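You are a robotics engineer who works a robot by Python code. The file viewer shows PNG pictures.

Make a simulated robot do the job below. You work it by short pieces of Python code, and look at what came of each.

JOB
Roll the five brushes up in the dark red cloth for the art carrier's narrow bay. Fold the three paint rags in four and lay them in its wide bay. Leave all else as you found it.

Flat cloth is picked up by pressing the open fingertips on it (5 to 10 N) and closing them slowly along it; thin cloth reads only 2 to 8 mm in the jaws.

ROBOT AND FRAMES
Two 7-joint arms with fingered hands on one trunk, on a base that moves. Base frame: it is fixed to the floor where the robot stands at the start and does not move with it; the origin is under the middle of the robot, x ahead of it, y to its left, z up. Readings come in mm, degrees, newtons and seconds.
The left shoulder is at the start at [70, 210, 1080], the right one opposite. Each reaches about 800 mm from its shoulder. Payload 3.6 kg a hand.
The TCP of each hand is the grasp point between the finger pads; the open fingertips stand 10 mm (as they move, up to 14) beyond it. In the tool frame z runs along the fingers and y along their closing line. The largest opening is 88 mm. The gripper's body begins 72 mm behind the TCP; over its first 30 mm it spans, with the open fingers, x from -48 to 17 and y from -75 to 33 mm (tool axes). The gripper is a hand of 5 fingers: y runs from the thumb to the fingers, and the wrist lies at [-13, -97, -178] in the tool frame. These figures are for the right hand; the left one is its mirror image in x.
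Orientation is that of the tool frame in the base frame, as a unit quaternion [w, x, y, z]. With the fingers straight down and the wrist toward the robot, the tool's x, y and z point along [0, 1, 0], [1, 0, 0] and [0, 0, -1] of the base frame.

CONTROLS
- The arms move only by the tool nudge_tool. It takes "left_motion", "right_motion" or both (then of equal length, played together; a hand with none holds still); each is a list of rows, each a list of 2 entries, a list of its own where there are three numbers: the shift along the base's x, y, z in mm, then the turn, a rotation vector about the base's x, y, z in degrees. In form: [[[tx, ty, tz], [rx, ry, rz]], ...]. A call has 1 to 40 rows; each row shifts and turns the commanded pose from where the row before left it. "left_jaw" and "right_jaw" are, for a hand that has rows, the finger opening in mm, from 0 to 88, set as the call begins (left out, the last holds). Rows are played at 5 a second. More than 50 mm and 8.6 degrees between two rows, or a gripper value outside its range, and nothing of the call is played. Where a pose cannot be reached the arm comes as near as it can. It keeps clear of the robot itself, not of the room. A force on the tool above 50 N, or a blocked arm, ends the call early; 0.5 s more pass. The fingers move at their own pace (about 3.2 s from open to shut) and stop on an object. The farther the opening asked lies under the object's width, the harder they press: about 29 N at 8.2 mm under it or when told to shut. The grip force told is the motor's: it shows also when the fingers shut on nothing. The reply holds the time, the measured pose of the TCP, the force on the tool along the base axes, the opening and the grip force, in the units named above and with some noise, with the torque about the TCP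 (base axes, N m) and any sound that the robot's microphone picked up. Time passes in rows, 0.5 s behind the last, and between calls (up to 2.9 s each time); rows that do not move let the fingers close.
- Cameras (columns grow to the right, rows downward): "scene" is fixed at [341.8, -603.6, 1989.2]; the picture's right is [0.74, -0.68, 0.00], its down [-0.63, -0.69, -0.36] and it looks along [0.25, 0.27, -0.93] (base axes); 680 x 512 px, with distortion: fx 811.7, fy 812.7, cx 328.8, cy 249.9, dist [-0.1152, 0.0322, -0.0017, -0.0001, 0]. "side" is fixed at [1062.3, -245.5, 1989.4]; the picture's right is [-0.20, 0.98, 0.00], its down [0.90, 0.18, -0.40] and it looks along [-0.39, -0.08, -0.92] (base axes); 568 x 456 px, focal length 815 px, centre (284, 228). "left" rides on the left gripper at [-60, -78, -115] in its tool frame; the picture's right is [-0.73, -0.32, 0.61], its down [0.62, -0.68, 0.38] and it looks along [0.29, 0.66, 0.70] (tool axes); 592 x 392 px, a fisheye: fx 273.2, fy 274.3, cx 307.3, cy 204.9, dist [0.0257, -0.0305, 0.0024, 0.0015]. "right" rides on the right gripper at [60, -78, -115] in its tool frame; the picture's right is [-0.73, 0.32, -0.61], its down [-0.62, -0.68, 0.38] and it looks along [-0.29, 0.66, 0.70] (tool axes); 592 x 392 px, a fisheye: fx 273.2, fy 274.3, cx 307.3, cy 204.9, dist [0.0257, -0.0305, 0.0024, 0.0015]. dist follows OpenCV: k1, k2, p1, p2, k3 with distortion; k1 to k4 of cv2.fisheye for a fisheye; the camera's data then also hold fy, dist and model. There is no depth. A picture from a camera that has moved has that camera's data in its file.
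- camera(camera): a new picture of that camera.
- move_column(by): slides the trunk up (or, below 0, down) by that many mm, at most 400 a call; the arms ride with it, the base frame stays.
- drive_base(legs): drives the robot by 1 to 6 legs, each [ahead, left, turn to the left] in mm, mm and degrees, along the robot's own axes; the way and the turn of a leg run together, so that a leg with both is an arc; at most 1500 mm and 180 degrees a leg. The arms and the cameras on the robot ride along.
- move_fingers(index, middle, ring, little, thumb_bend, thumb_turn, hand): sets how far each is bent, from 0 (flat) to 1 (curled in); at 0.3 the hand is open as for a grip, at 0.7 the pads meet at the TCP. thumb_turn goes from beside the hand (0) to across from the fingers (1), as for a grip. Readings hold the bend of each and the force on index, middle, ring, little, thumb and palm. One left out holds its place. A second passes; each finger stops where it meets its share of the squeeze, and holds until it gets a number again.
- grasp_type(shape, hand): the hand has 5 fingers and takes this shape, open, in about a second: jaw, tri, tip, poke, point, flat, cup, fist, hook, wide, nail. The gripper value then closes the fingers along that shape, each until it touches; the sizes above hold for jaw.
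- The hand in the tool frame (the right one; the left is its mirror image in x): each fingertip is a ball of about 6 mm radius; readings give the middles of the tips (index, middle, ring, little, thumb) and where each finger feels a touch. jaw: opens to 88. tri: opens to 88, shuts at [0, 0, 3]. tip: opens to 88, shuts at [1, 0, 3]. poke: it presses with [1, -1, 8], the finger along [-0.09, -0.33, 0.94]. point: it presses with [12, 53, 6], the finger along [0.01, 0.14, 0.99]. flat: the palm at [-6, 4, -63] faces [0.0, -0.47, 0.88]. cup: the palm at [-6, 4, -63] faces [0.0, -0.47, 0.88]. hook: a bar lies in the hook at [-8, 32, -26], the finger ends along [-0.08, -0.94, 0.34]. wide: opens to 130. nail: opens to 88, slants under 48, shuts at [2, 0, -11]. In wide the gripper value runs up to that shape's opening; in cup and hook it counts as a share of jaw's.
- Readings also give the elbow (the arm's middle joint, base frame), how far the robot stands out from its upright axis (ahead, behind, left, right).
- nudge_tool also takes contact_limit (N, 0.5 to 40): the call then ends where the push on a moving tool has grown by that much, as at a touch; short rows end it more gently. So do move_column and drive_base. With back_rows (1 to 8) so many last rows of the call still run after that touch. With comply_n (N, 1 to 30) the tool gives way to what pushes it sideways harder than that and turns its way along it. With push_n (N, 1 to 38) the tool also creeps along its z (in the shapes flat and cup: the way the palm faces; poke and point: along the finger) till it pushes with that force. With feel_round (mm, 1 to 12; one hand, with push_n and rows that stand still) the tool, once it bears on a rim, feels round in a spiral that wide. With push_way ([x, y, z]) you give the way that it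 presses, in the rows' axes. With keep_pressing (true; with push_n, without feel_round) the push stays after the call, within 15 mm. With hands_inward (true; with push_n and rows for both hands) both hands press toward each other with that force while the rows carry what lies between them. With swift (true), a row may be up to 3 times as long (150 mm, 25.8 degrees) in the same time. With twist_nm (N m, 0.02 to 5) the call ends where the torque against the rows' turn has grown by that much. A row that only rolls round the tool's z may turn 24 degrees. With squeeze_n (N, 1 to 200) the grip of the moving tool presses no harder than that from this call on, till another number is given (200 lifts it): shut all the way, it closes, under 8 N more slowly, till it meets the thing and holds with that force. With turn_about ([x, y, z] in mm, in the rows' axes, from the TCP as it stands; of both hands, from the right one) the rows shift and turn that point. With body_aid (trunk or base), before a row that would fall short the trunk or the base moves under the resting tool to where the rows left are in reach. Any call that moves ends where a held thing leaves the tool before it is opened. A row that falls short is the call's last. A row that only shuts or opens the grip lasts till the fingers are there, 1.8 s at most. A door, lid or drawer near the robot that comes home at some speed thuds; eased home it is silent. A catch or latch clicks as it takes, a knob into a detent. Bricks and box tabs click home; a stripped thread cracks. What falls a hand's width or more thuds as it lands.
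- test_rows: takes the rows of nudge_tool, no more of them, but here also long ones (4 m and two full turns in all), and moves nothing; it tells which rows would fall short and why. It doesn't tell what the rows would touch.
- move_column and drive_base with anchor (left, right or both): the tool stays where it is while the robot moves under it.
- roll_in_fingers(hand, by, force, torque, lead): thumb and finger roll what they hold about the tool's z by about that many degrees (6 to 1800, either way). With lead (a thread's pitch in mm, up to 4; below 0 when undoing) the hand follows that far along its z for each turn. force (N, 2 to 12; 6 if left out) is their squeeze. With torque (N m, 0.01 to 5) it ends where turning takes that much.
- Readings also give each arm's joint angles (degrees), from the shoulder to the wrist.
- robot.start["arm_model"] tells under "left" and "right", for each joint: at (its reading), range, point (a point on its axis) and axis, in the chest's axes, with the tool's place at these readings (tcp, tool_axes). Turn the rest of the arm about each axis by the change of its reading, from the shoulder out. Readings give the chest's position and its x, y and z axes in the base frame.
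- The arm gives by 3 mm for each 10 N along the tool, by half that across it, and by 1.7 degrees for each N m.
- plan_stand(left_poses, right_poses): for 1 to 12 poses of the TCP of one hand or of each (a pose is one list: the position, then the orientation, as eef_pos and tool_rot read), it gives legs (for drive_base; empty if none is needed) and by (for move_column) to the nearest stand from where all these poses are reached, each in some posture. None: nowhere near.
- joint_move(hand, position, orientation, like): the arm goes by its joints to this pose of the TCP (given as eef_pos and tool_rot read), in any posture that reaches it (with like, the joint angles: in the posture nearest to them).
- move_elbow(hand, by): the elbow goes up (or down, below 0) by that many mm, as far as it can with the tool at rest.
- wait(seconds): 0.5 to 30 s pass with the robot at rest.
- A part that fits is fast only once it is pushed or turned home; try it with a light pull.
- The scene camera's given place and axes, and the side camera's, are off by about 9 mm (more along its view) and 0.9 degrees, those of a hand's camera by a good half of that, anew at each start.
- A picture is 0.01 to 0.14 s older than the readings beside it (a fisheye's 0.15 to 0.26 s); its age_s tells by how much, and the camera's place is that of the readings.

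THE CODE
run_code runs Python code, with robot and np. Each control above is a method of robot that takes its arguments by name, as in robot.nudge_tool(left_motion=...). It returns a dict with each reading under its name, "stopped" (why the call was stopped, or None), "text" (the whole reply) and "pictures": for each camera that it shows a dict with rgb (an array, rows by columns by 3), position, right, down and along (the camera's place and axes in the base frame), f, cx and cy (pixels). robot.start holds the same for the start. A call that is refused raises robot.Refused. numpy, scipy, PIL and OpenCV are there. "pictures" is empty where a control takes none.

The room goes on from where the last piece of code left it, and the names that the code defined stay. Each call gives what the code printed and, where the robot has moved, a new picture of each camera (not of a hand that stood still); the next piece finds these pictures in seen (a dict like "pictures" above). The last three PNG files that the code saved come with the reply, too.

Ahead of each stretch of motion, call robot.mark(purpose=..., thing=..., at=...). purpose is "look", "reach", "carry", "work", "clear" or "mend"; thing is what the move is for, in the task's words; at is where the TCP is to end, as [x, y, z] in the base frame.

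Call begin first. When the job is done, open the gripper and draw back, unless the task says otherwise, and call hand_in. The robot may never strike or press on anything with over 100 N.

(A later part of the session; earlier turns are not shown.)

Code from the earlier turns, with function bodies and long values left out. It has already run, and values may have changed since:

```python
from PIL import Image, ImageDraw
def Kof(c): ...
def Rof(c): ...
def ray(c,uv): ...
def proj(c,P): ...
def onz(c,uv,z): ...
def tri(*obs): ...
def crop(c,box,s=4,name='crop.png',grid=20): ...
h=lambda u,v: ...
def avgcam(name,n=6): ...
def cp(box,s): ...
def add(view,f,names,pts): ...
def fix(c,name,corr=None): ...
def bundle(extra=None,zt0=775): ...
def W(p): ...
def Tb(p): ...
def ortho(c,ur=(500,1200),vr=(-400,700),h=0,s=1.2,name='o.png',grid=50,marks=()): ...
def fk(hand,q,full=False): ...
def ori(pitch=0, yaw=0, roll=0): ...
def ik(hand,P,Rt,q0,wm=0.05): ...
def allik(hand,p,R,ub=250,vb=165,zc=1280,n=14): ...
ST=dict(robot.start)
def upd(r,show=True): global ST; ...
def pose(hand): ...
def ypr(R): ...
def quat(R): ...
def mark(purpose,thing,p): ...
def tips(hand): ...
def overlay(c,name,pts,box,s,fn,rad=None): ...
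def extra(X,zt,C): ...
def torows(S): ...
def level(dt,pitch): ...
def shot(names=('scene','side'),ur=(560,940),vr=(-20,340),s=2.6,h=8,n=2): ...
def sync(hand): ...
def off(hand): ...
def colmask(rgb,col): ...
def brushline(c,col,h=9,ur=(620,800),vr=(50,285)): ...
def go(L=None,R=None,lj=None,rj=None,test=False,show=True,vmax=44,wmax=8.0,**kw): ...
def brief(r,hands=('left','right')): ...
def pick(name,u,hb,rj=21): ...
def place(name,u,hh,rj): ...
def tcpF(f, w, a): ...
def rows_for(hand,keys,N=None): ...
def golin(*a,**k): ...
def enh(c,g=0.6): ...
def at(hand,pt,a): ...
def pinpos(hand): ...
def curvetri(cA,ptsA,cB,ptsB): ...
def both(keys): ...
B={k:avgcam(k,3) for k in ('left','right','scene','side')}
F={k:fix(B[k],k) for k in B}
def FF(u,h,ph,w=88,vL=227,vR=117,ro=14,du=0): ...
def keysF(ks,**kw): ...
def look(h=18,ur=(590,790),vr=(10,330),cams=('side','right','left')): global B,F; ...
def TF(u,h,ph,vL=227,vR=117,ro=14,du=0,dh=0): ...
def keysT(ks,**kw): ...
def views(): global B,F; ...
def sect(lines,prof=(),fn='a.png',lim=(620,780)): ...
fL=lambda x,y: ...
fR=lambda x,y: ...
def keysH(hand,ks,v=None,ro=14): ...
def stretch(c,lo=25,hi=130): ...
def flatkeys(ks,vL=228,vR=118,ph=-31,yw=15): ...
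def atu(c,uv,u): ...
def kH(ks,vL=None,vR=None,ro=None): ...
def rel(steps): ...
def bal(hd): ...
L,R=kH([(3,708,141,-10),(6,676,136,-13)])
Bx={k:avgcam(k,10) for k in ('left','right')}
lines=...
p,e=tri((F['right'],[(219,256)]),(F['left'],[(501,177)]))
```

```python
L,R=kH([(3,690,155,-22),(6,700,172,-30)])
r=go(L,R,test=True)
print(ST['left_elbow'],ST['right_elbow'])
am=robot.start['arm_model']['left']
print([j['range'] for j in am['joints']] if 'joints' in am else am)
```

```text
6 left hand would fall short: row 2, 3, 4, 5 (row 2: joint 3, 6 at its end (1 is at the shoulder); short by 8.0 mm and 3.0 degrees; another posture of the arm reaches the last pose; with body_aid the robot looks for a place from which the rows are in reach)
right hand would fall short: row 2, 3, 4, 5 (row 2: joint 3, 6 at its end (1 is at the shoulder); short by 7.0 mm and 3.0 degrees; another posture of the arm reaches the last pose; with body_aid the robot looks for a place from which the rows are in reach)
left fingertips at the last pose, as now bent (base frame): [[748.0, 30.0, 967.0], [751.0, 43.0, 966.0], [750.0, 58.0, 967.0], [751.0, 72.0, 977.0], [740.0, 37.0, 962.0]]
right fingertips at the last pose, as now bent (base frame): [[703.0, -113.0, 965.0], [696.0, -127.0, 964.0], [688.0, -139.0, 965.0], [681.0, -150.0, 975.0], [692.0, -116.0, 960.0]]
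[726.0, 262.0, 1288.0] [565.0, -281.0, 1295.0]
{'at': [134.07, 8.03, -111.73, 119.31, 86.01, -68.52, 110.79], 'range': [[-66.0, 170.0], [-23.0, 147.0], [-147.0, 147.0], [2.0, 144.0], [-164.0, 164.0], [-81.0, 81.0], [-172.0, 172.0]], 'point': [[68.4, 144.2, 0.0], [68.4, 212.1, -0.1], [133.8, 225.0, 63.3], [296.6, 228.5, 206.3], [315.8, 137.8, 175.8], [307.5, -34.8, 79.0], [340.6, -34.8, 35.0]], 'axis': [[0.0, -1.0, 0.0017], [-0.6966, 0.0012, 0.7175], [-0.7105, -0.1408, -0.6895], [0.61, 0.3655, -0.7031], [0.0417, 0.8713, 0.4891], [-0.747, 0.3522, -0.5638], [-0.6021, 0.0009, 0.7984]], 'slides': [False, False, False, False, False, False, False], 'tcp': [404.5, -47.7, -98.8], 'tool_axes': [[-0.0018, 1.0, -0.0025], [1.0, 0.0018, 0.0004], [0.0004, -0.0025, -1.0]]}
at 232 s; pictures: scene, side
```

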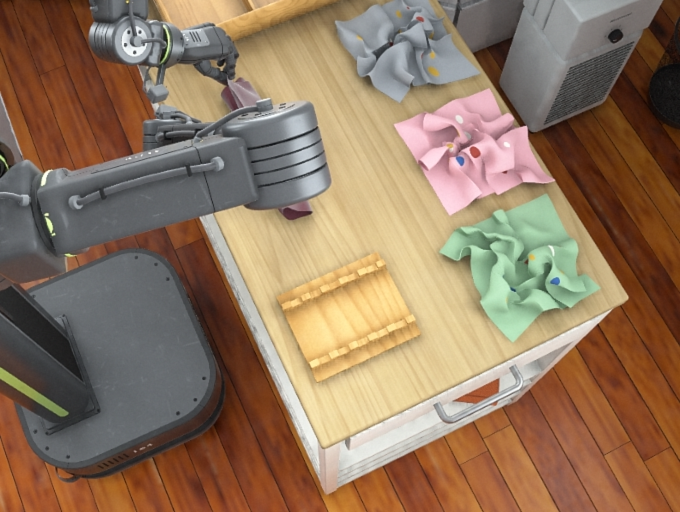

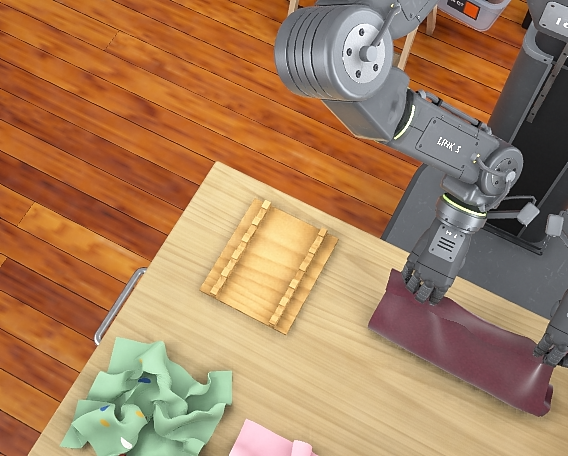

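```python
mark('work','wind the dark red cloth round the brushes',(676,255,172))
r=upd(robot.move_column(by=36)); sync('left');sync('right')
views()
crop(enh(B['right'],.42),(20,110,300,392),4,'a.png');
```

```text
t 232.9 stopped None
 L p [676.8 256.3 171. ] pyr [-12.7  -0.3   0.1] F [ 0.1 -0.5 -0.3] w 0.0 g 29.2 ff [0.0, 0.0, 0.0, 0.1, 0.0, 0.0] q [95, 21, -142, 128, 14, -81, 137] touch None
 R p [676.4  96.  169.6] pyr [-12.7  -0.4   0.3] F [-0.4  0.1 -1. ] w 0.0 g 28.7 ff [0.0, 0.0, 0.0, 0.1, 0.0, 0.0] q [97, 13, -143, 126, 19, -81, 142] touch None
at 234 s; pictures: scene, right, left, side, b.png, c.png, a.png
```

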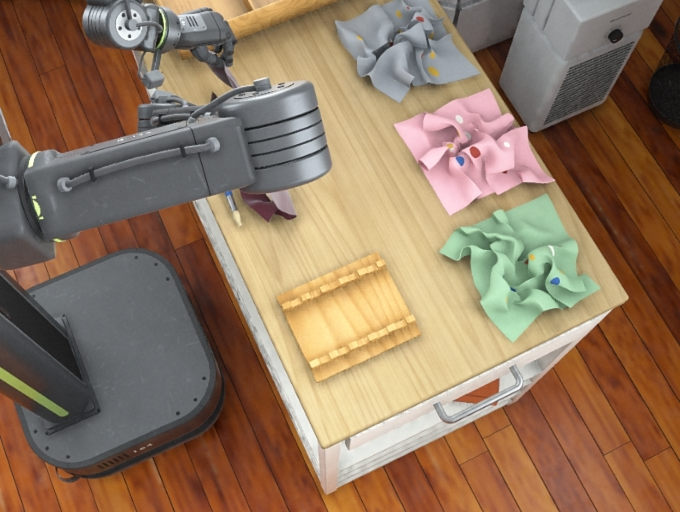

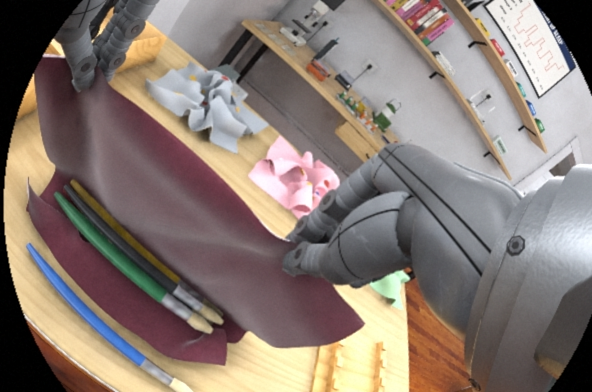

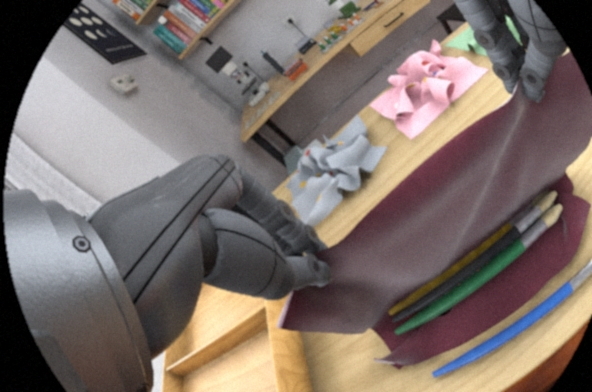

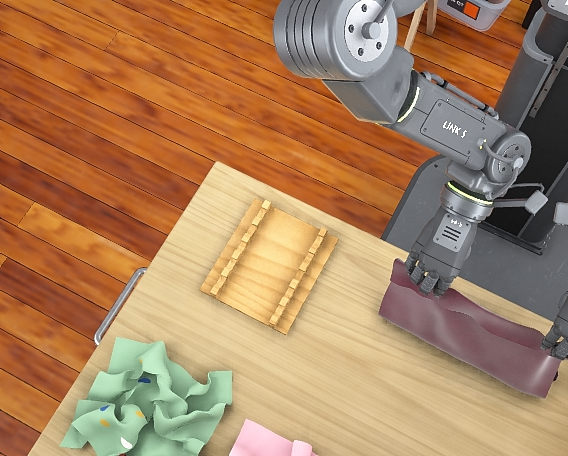

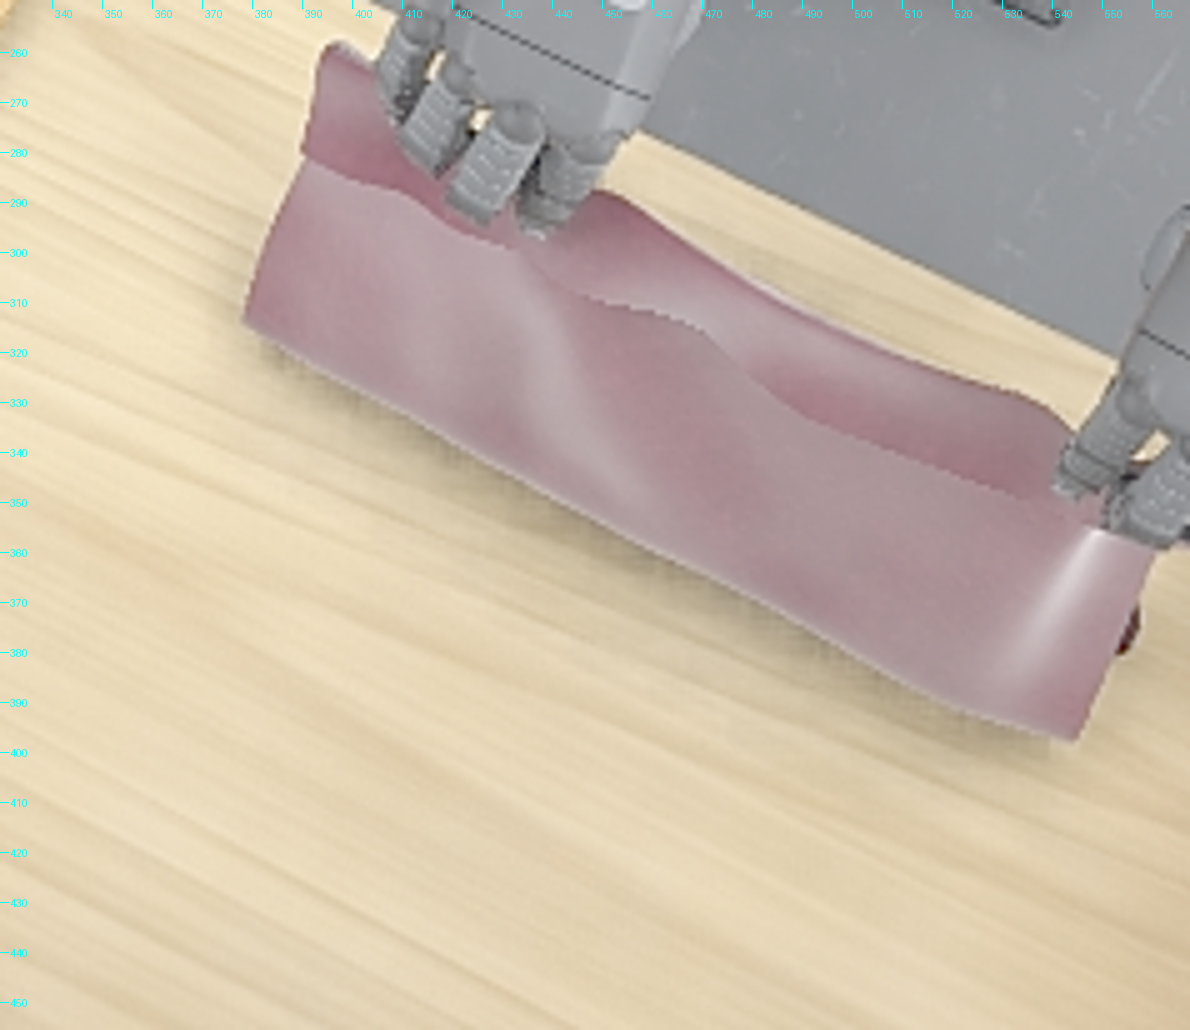

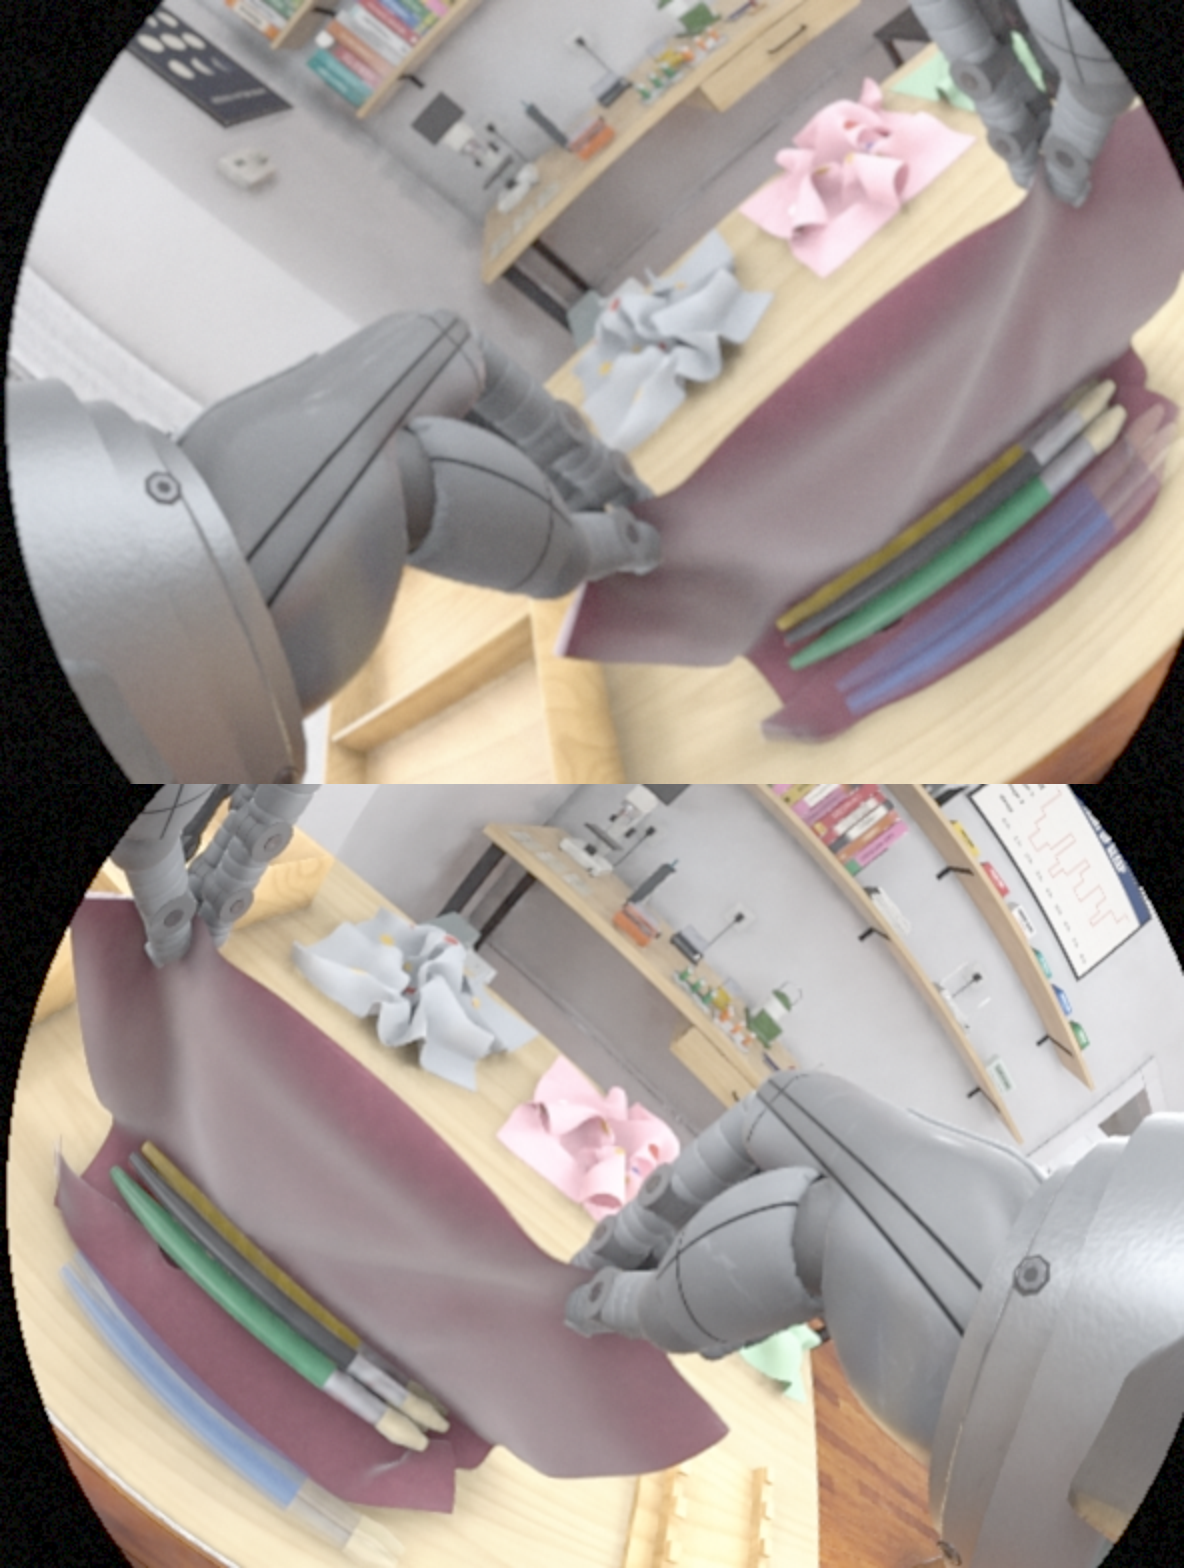

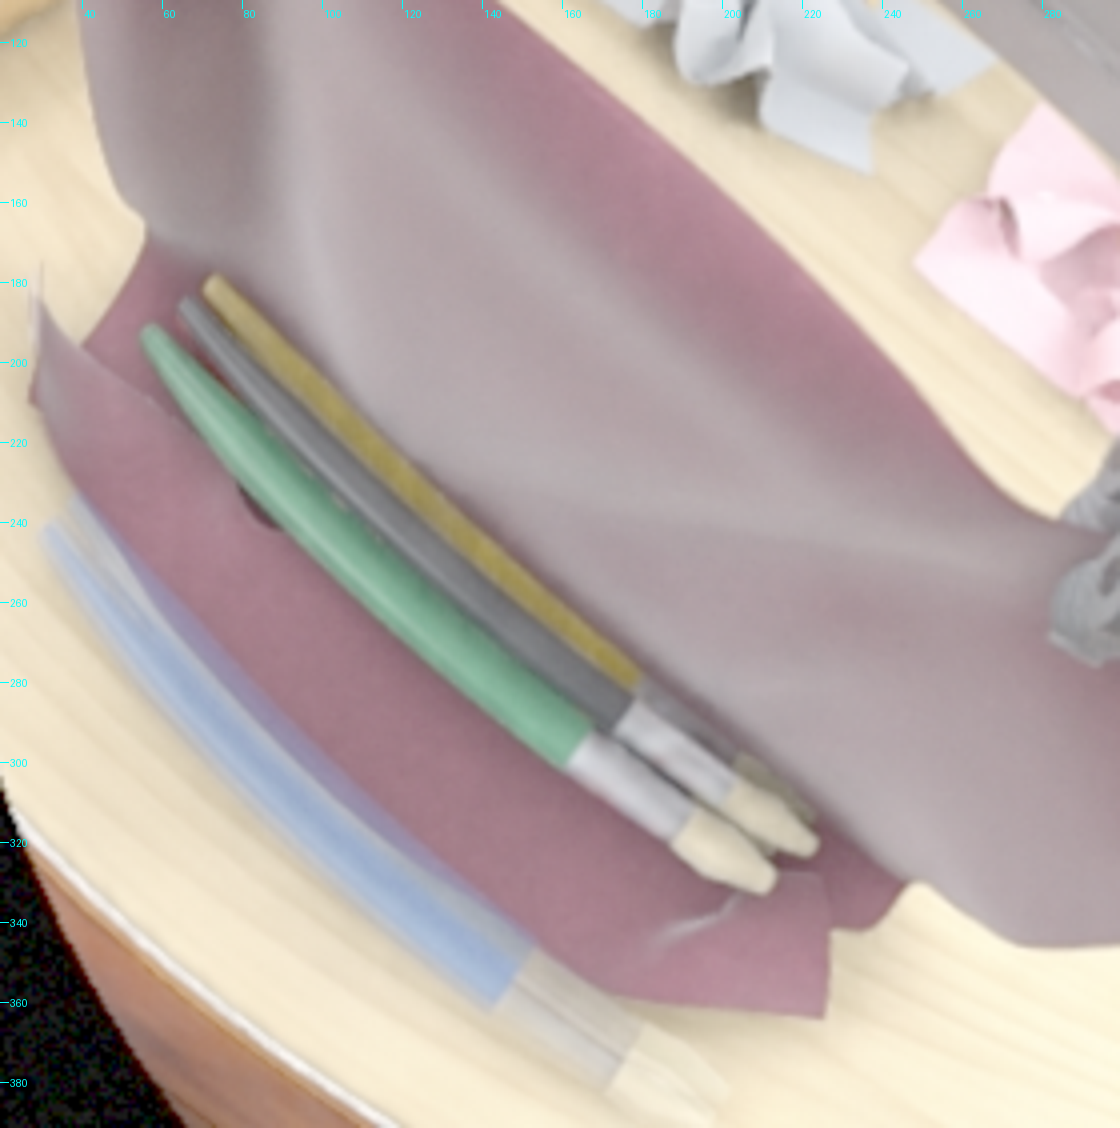

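```python
views()
im=[ortho(enh(F[k],.6),(540,760),(0,330),8,3,None,25) for k in ('right','left')]
im[0].save('a.png'); im[1].save('b.png')
Image.fromarray(B['scene']['rgb']).resize((1360,1024)).save('c.png')
```

```text
at 234 s; pictures: a.png, b.png, c.png
```

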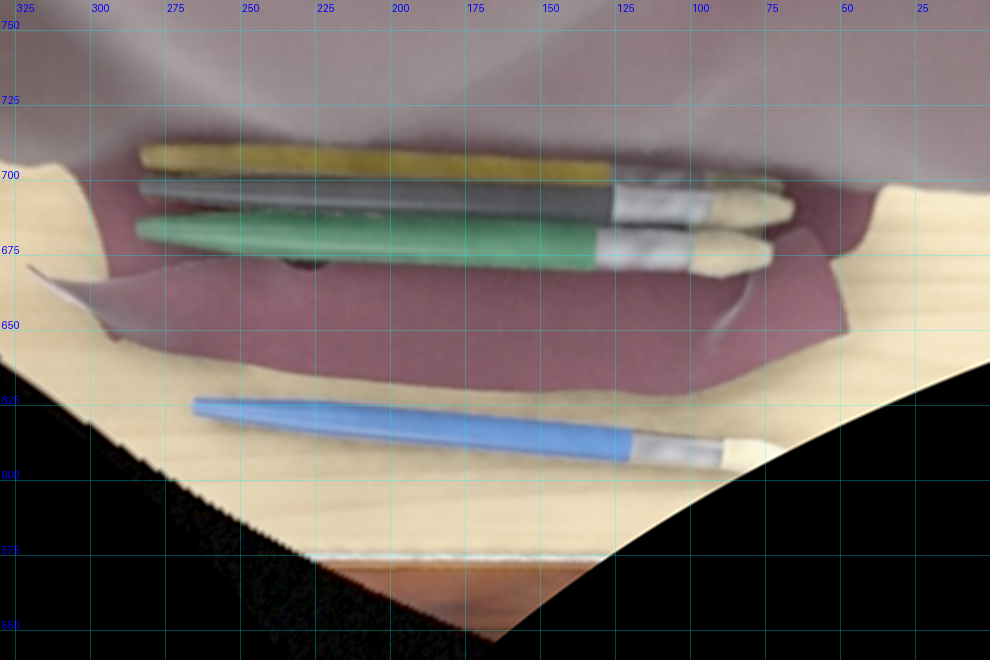

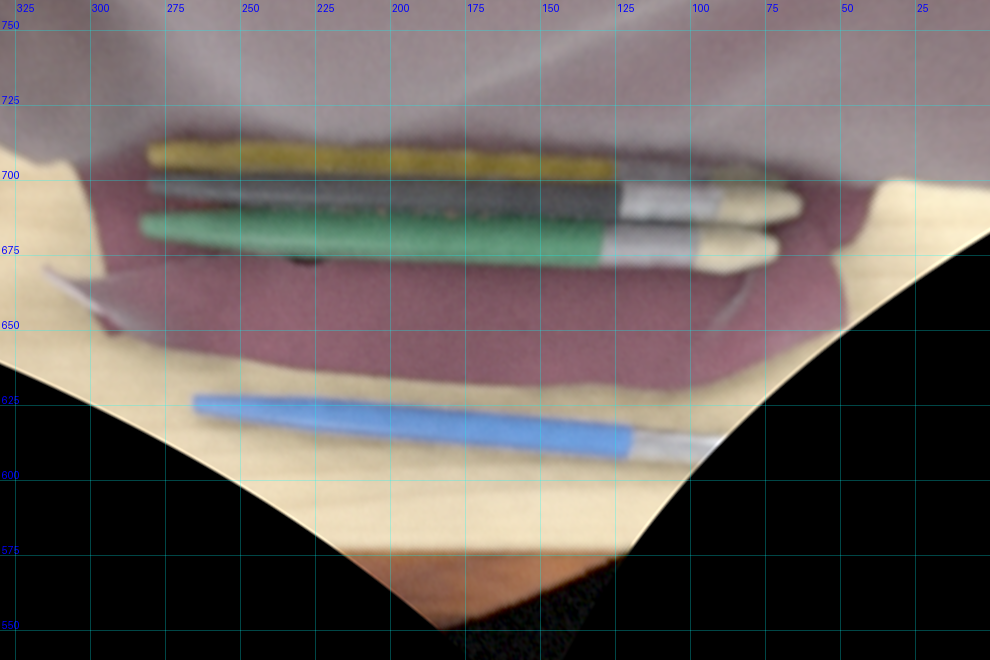

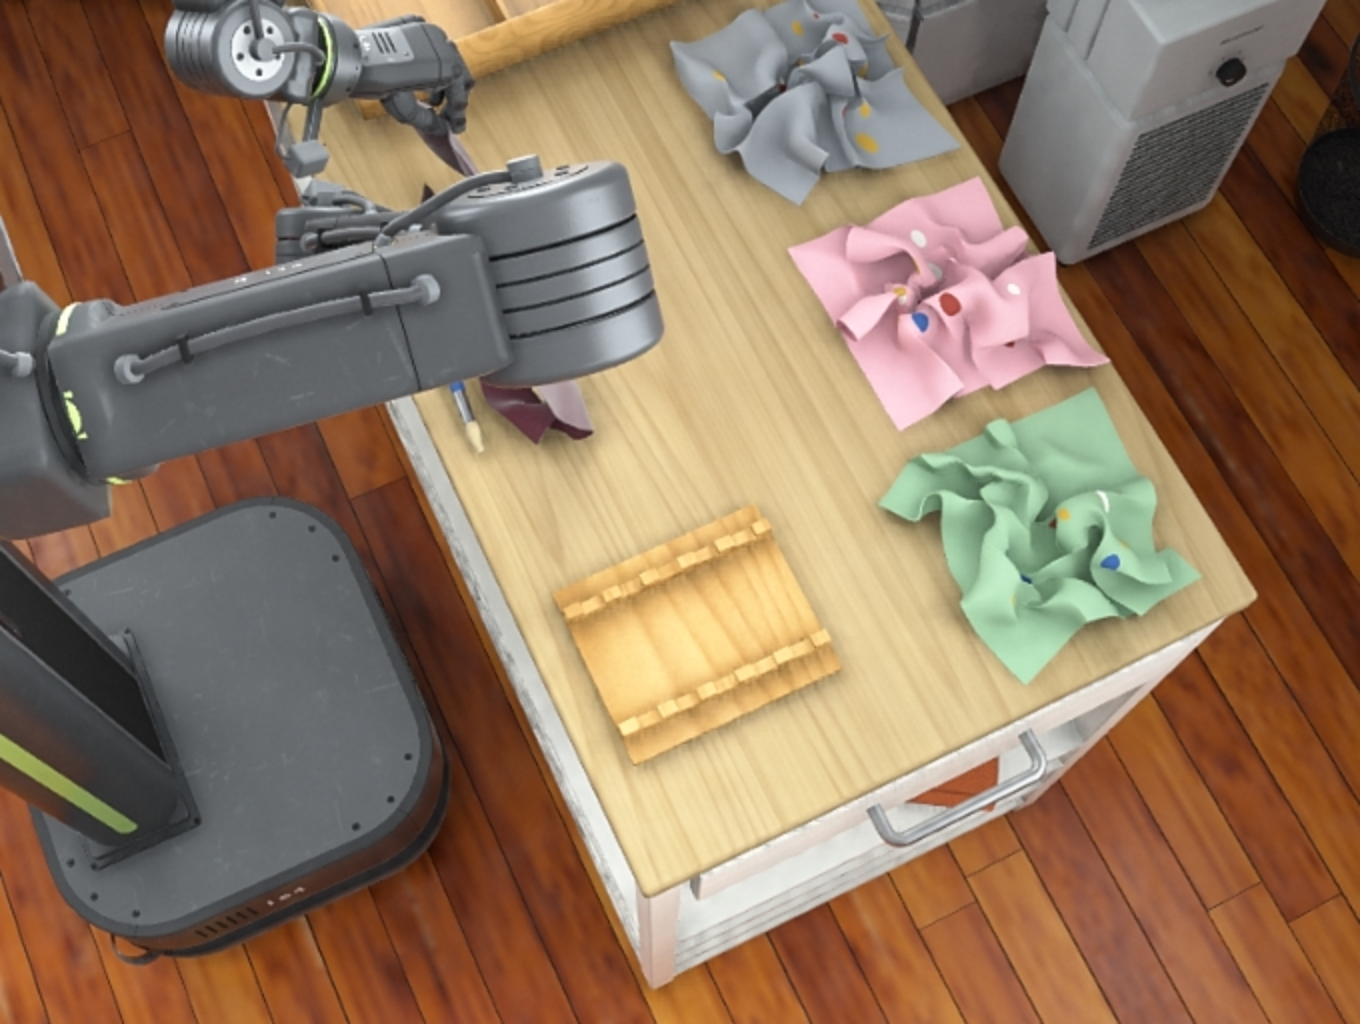

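```python
L,R=kH([(3,730,162,-12),(6,785,132,-8),(9,832,86,-4),(12,858,40,0),(14,864,19,0)])
r=go(L,R,test=True)
```

```text
14 every row is in reach
left fingertips at the last pose, as now bent (base frame): [[902.0, -20.0, 812.0], [904.0, -6.0, 812.0], [905.0, 9.0, 816.0], [911.0, 20.0, 826.0], [893.0, -12.0, 813.0]]
right fingertips at the last pose, as now bent (base frame): [[857.0, -161.0, 812.0], [851.0, -175.0, 812.0], [844.0, -187.0, 816.0], [842.0, -200.0, 826.0], [846.0, -164.0, 813.0]]
at 234 s; pictures: scene, side
```

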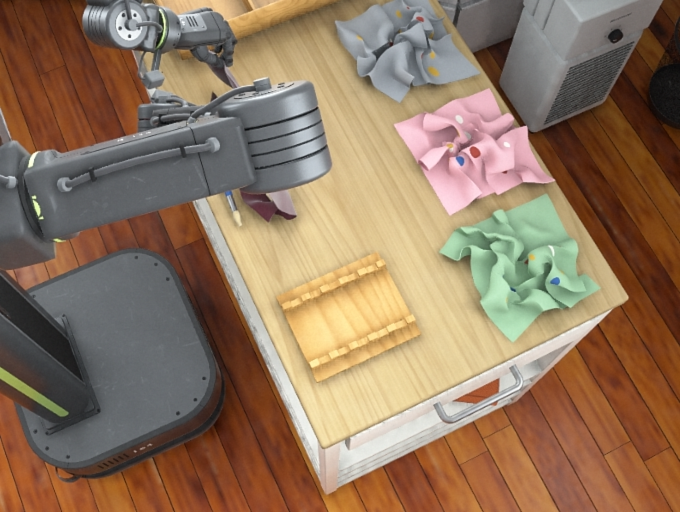

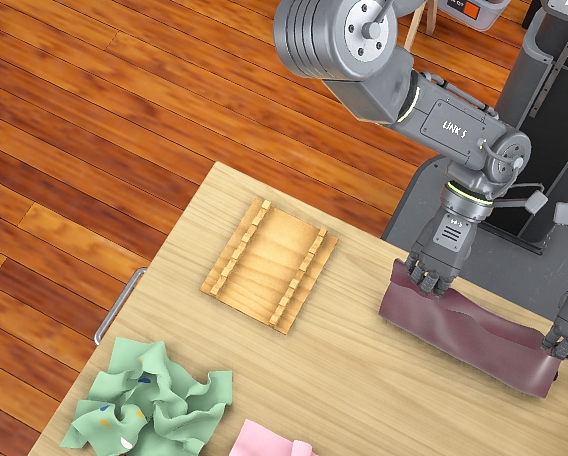

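```python
mark('mend','lay the dark red cloth flat again',L[-1][1])
r=go(L,R)
views()
ortho(enh(F['scene'],.55),(560,930),(0,330),8,3,'a.png',25);ortho(enh(F['side'],.55),(560,930),(0,330),8,3,'b.png',25);
```

```text
t 237.0 stopped None
 L p [863.8 254.1  19.6] pyr [-0.   0.3 -0.2] F [-0.4 -1.9  1.7] w 0.0 g 28.4 ff [0.1, 0.1, 0.1, 0.0, 0.0, 0.0] q [68, 12, -122, 55, 38, -34, 92] touch None
 R p [863.7  95.4  19.3] pyr [-0.2  0.1  0. ] F [-0.2  2.   0.4] w 0.0 g 29.2 ff [0.0, 0.1, 0.0, 0.1, 0.0, 0.1] q [66, 10, -117, 52, 37, -37, 88] touch None
at 237 s; pictures: scene, right, left, side, c.png, a.png, b.png
```

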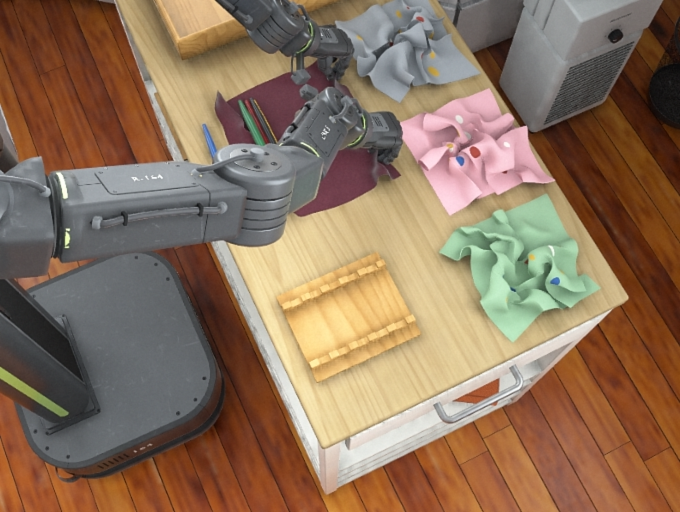

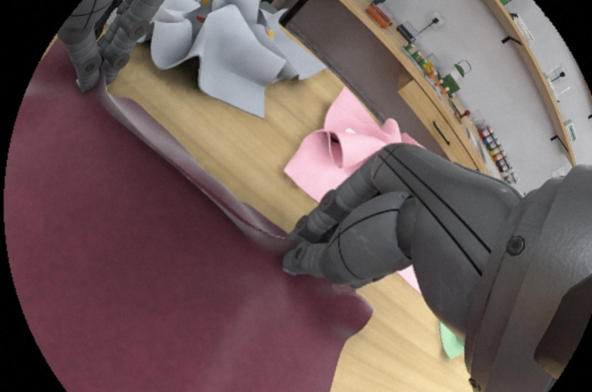

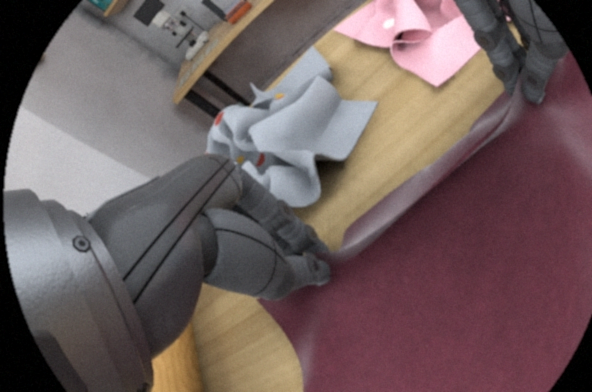

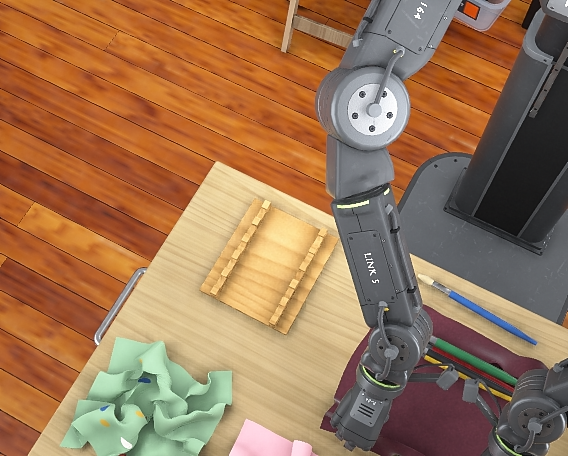

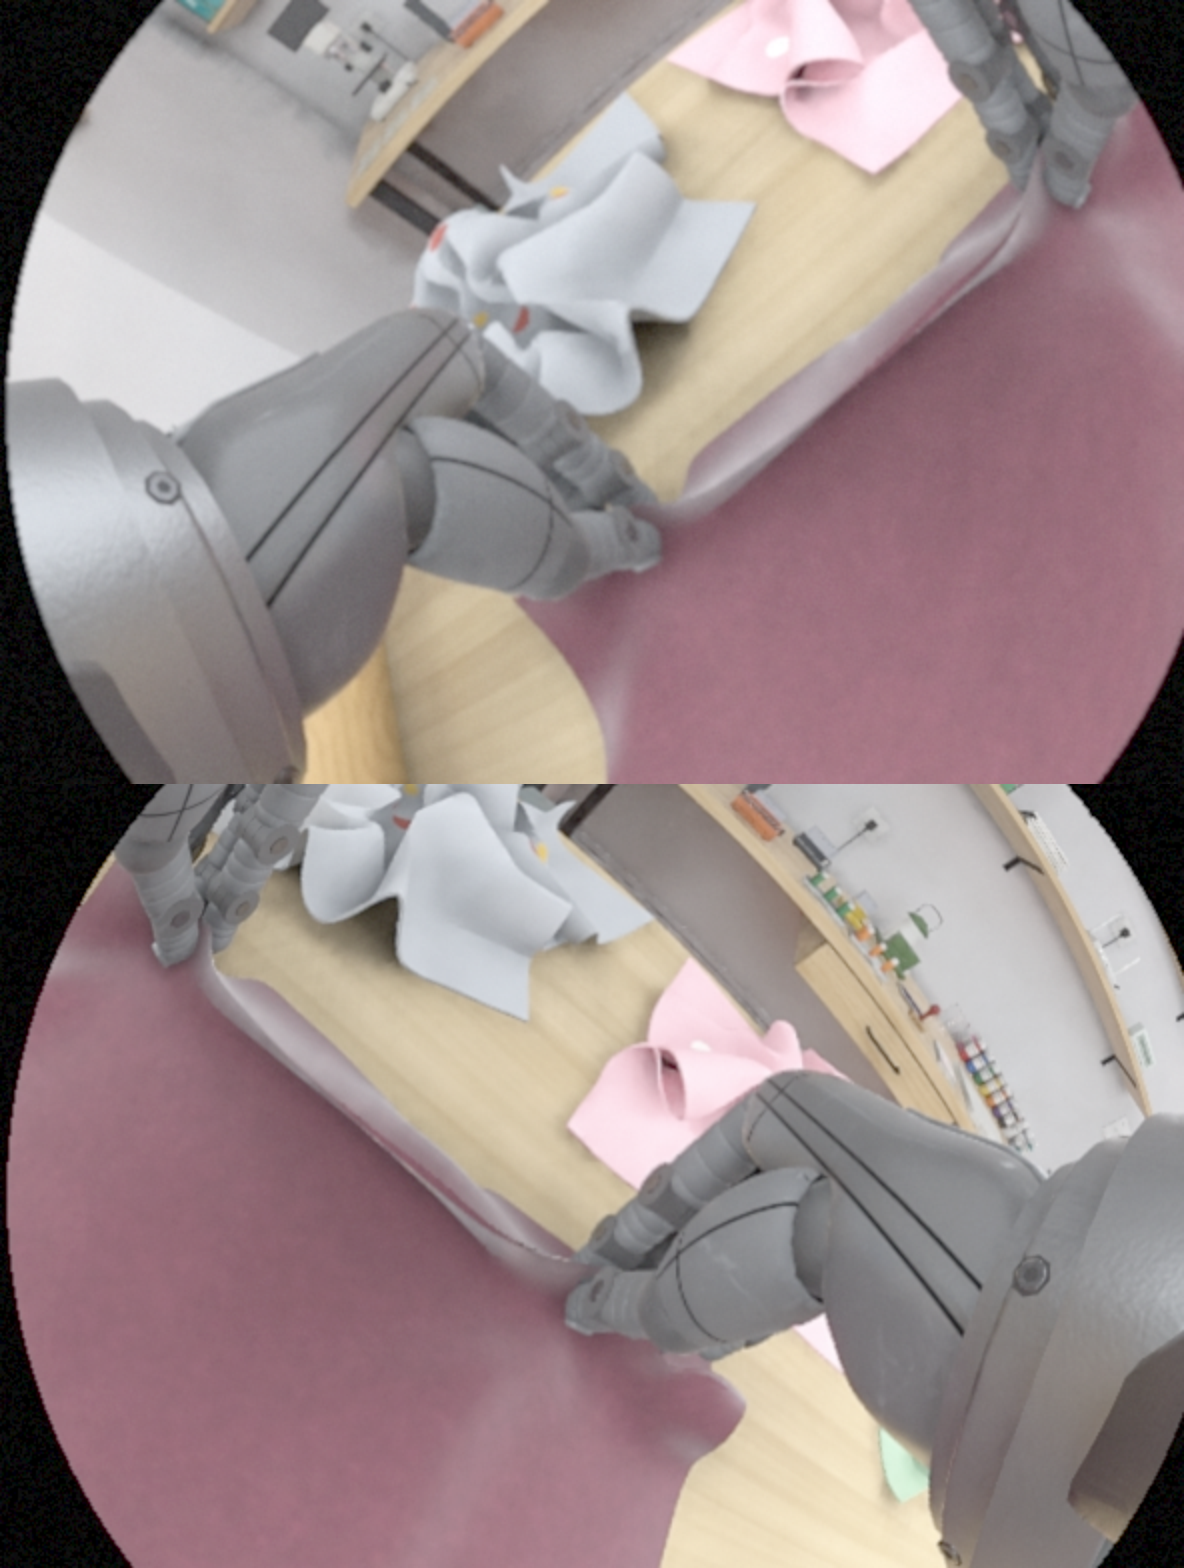

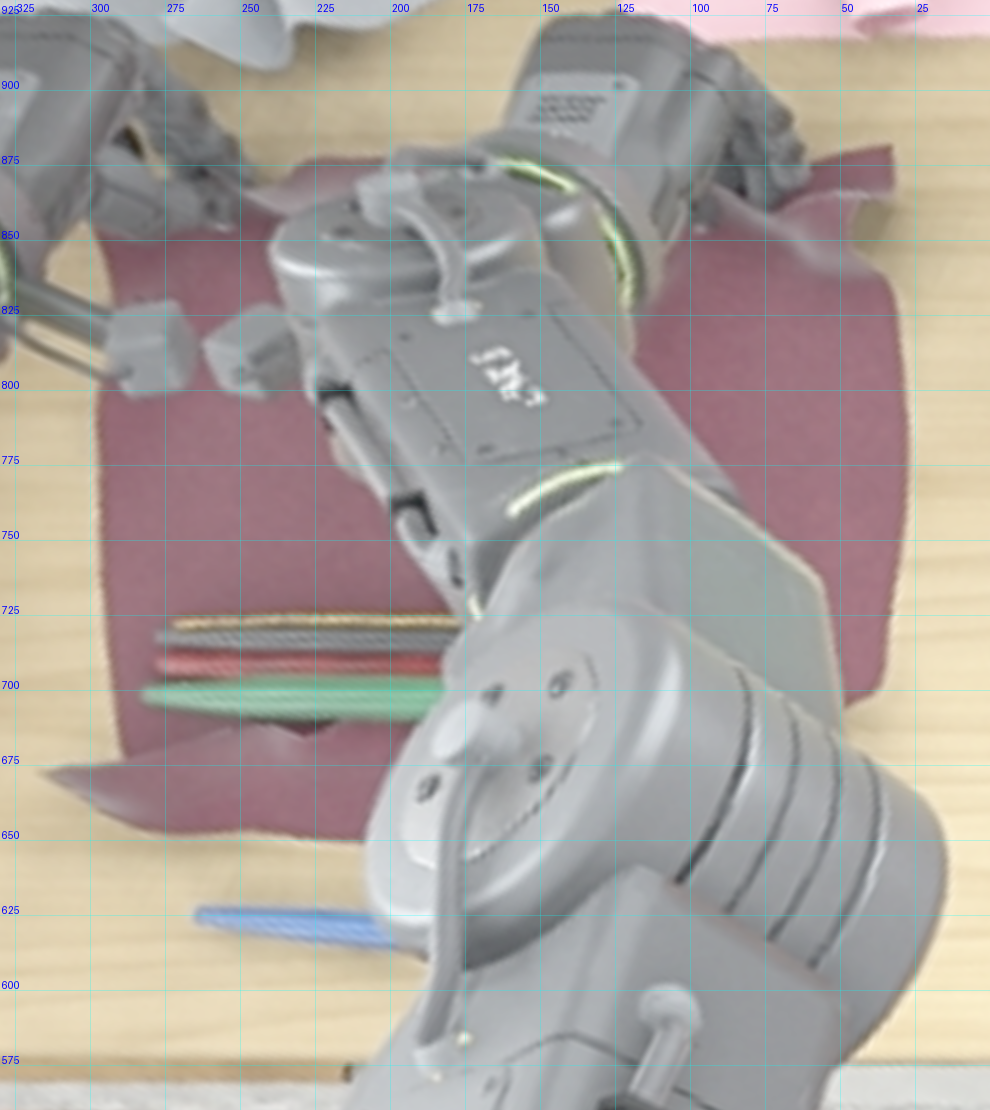

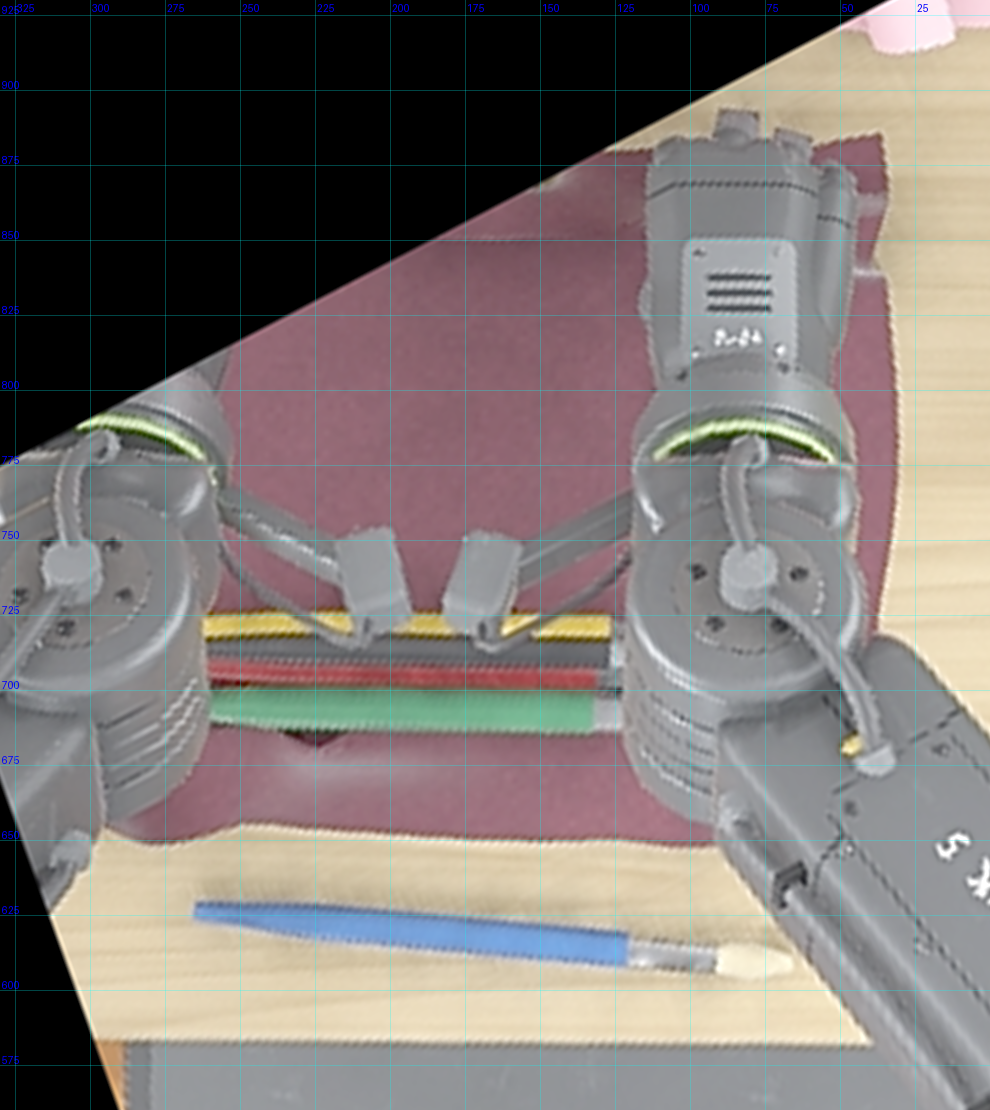

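```python
L,R=kH([(4,864,20,0),(7,852,52,0)])
mark('clear','far edge of the dark red cloth',L[-1][1])
r=go(L,R,lj=28,rj=28)
L=[(4,(780,290,85),(-5,0,0)),(9,(680,315,80),(-10,0,0))]; R=[(4,(745,125,75),(-4,-2,0)),(9,(616,160,48),(-3,-5.6,0))]
r=go(L,R,test=True)
```

```text
t 239.7 stopped None
 L p [851.8 254.2  52.4] pyr [-0.2  0.3  0. ] F [ 0.4 -0.2  0.7] w 28.3 g 0.1 ff [0.0, 0.1, 0.0, 0.0, 0.1, 0.1] q [70, 18, -116, 68, 34, -43, 90] touch None
 R p [851.9  95.2  52.4] pyr [-0.2  0.1 -0.1] F [ 0.5  0.1 -1.3] w 30.2 g 0.1 ff [0.0, 0.0, 0.0, 0.0, 0.0, 0.0] q [70, 15, -116, 66, 34, -43, 90] touch None
9 every row is in reach
left fingertips at the last pose, as now bent (base frame): [[760.0, 87.0, 878.0], [764.0, 101.0, 878.0], [769.0, 114.0, 881.0], [771.0, 127.0, 892.0], [723.0, 104.0, 870.0]]
right fingertips at the last pose, as now bent (base frame): [[656.0, -35.0, 843.0], [650.0, -47.0, 843.0], [645.0, -61.0, 846.0], [641.0, -73.0, 856.0], [616.0, -23.0, 841.0]]
at 240 s; pictures: scene, right, left, side
```

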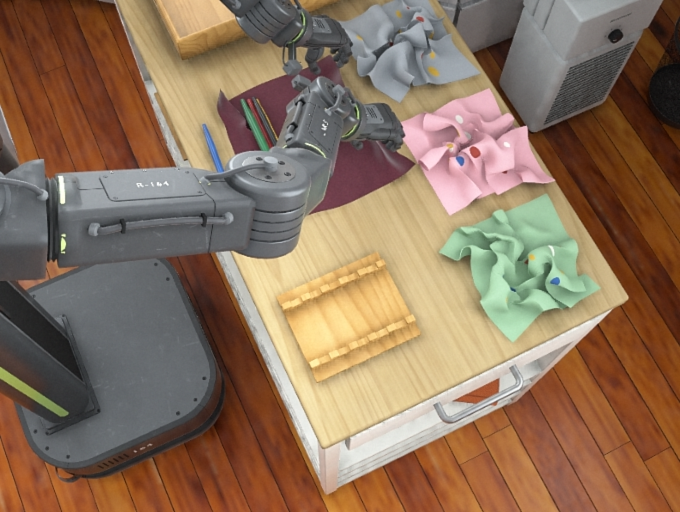

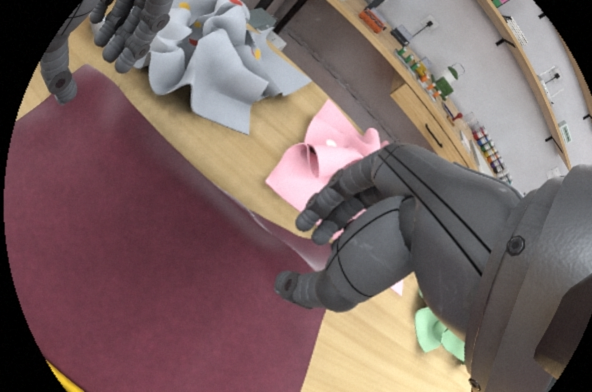

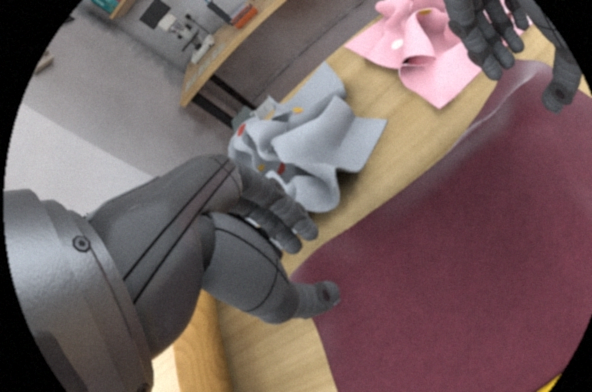

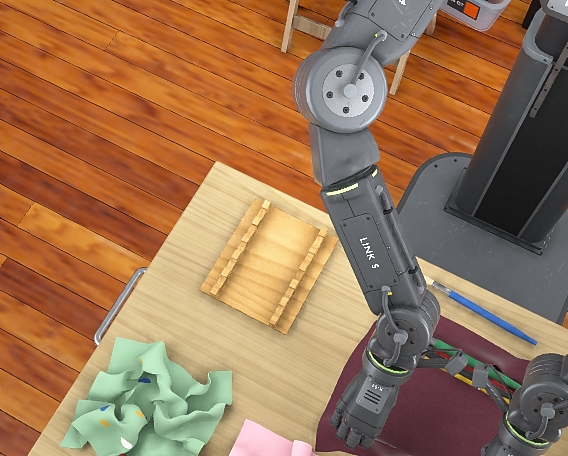

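```python
mark('mend','blue brush that rolled off the cloth',R[-1][1])
r=go(L,R,lj=44,rj=26)
views()
ortho(enh(F['right'],.6),(560,780),(0,350),8,3,'a.png',25);ortho(enh(F['left'],.6),(560,780),(0,350),8,3,'b.png',25);
```

```text
t 242.0 stopped None
 L p [679.2 315.   81. ] pyr [-9.8  0.3 -0. ] F [0.2 0.1 0.5] w 43.7 g 0.0 ff [0.0, 0.1, 0.1, 0.1, 0.0, 0.0] q [65, 44, -121, 116, -4, -70, 114] touch None
 R p [615.7 159.5  48.3] pyr [-3.4 -5.6 -0.1] F [ 0.8  0.1 -0.7] w 25.9 g 0.0 ff [0.0, 0.0, 0.0, 0.1, 0.0, 0.1] q [75, 1, -139, 106, 24, -81, 144] touch None
at 242 s; pictures: scene, right, left, side, c.png, a.png, b.png
```

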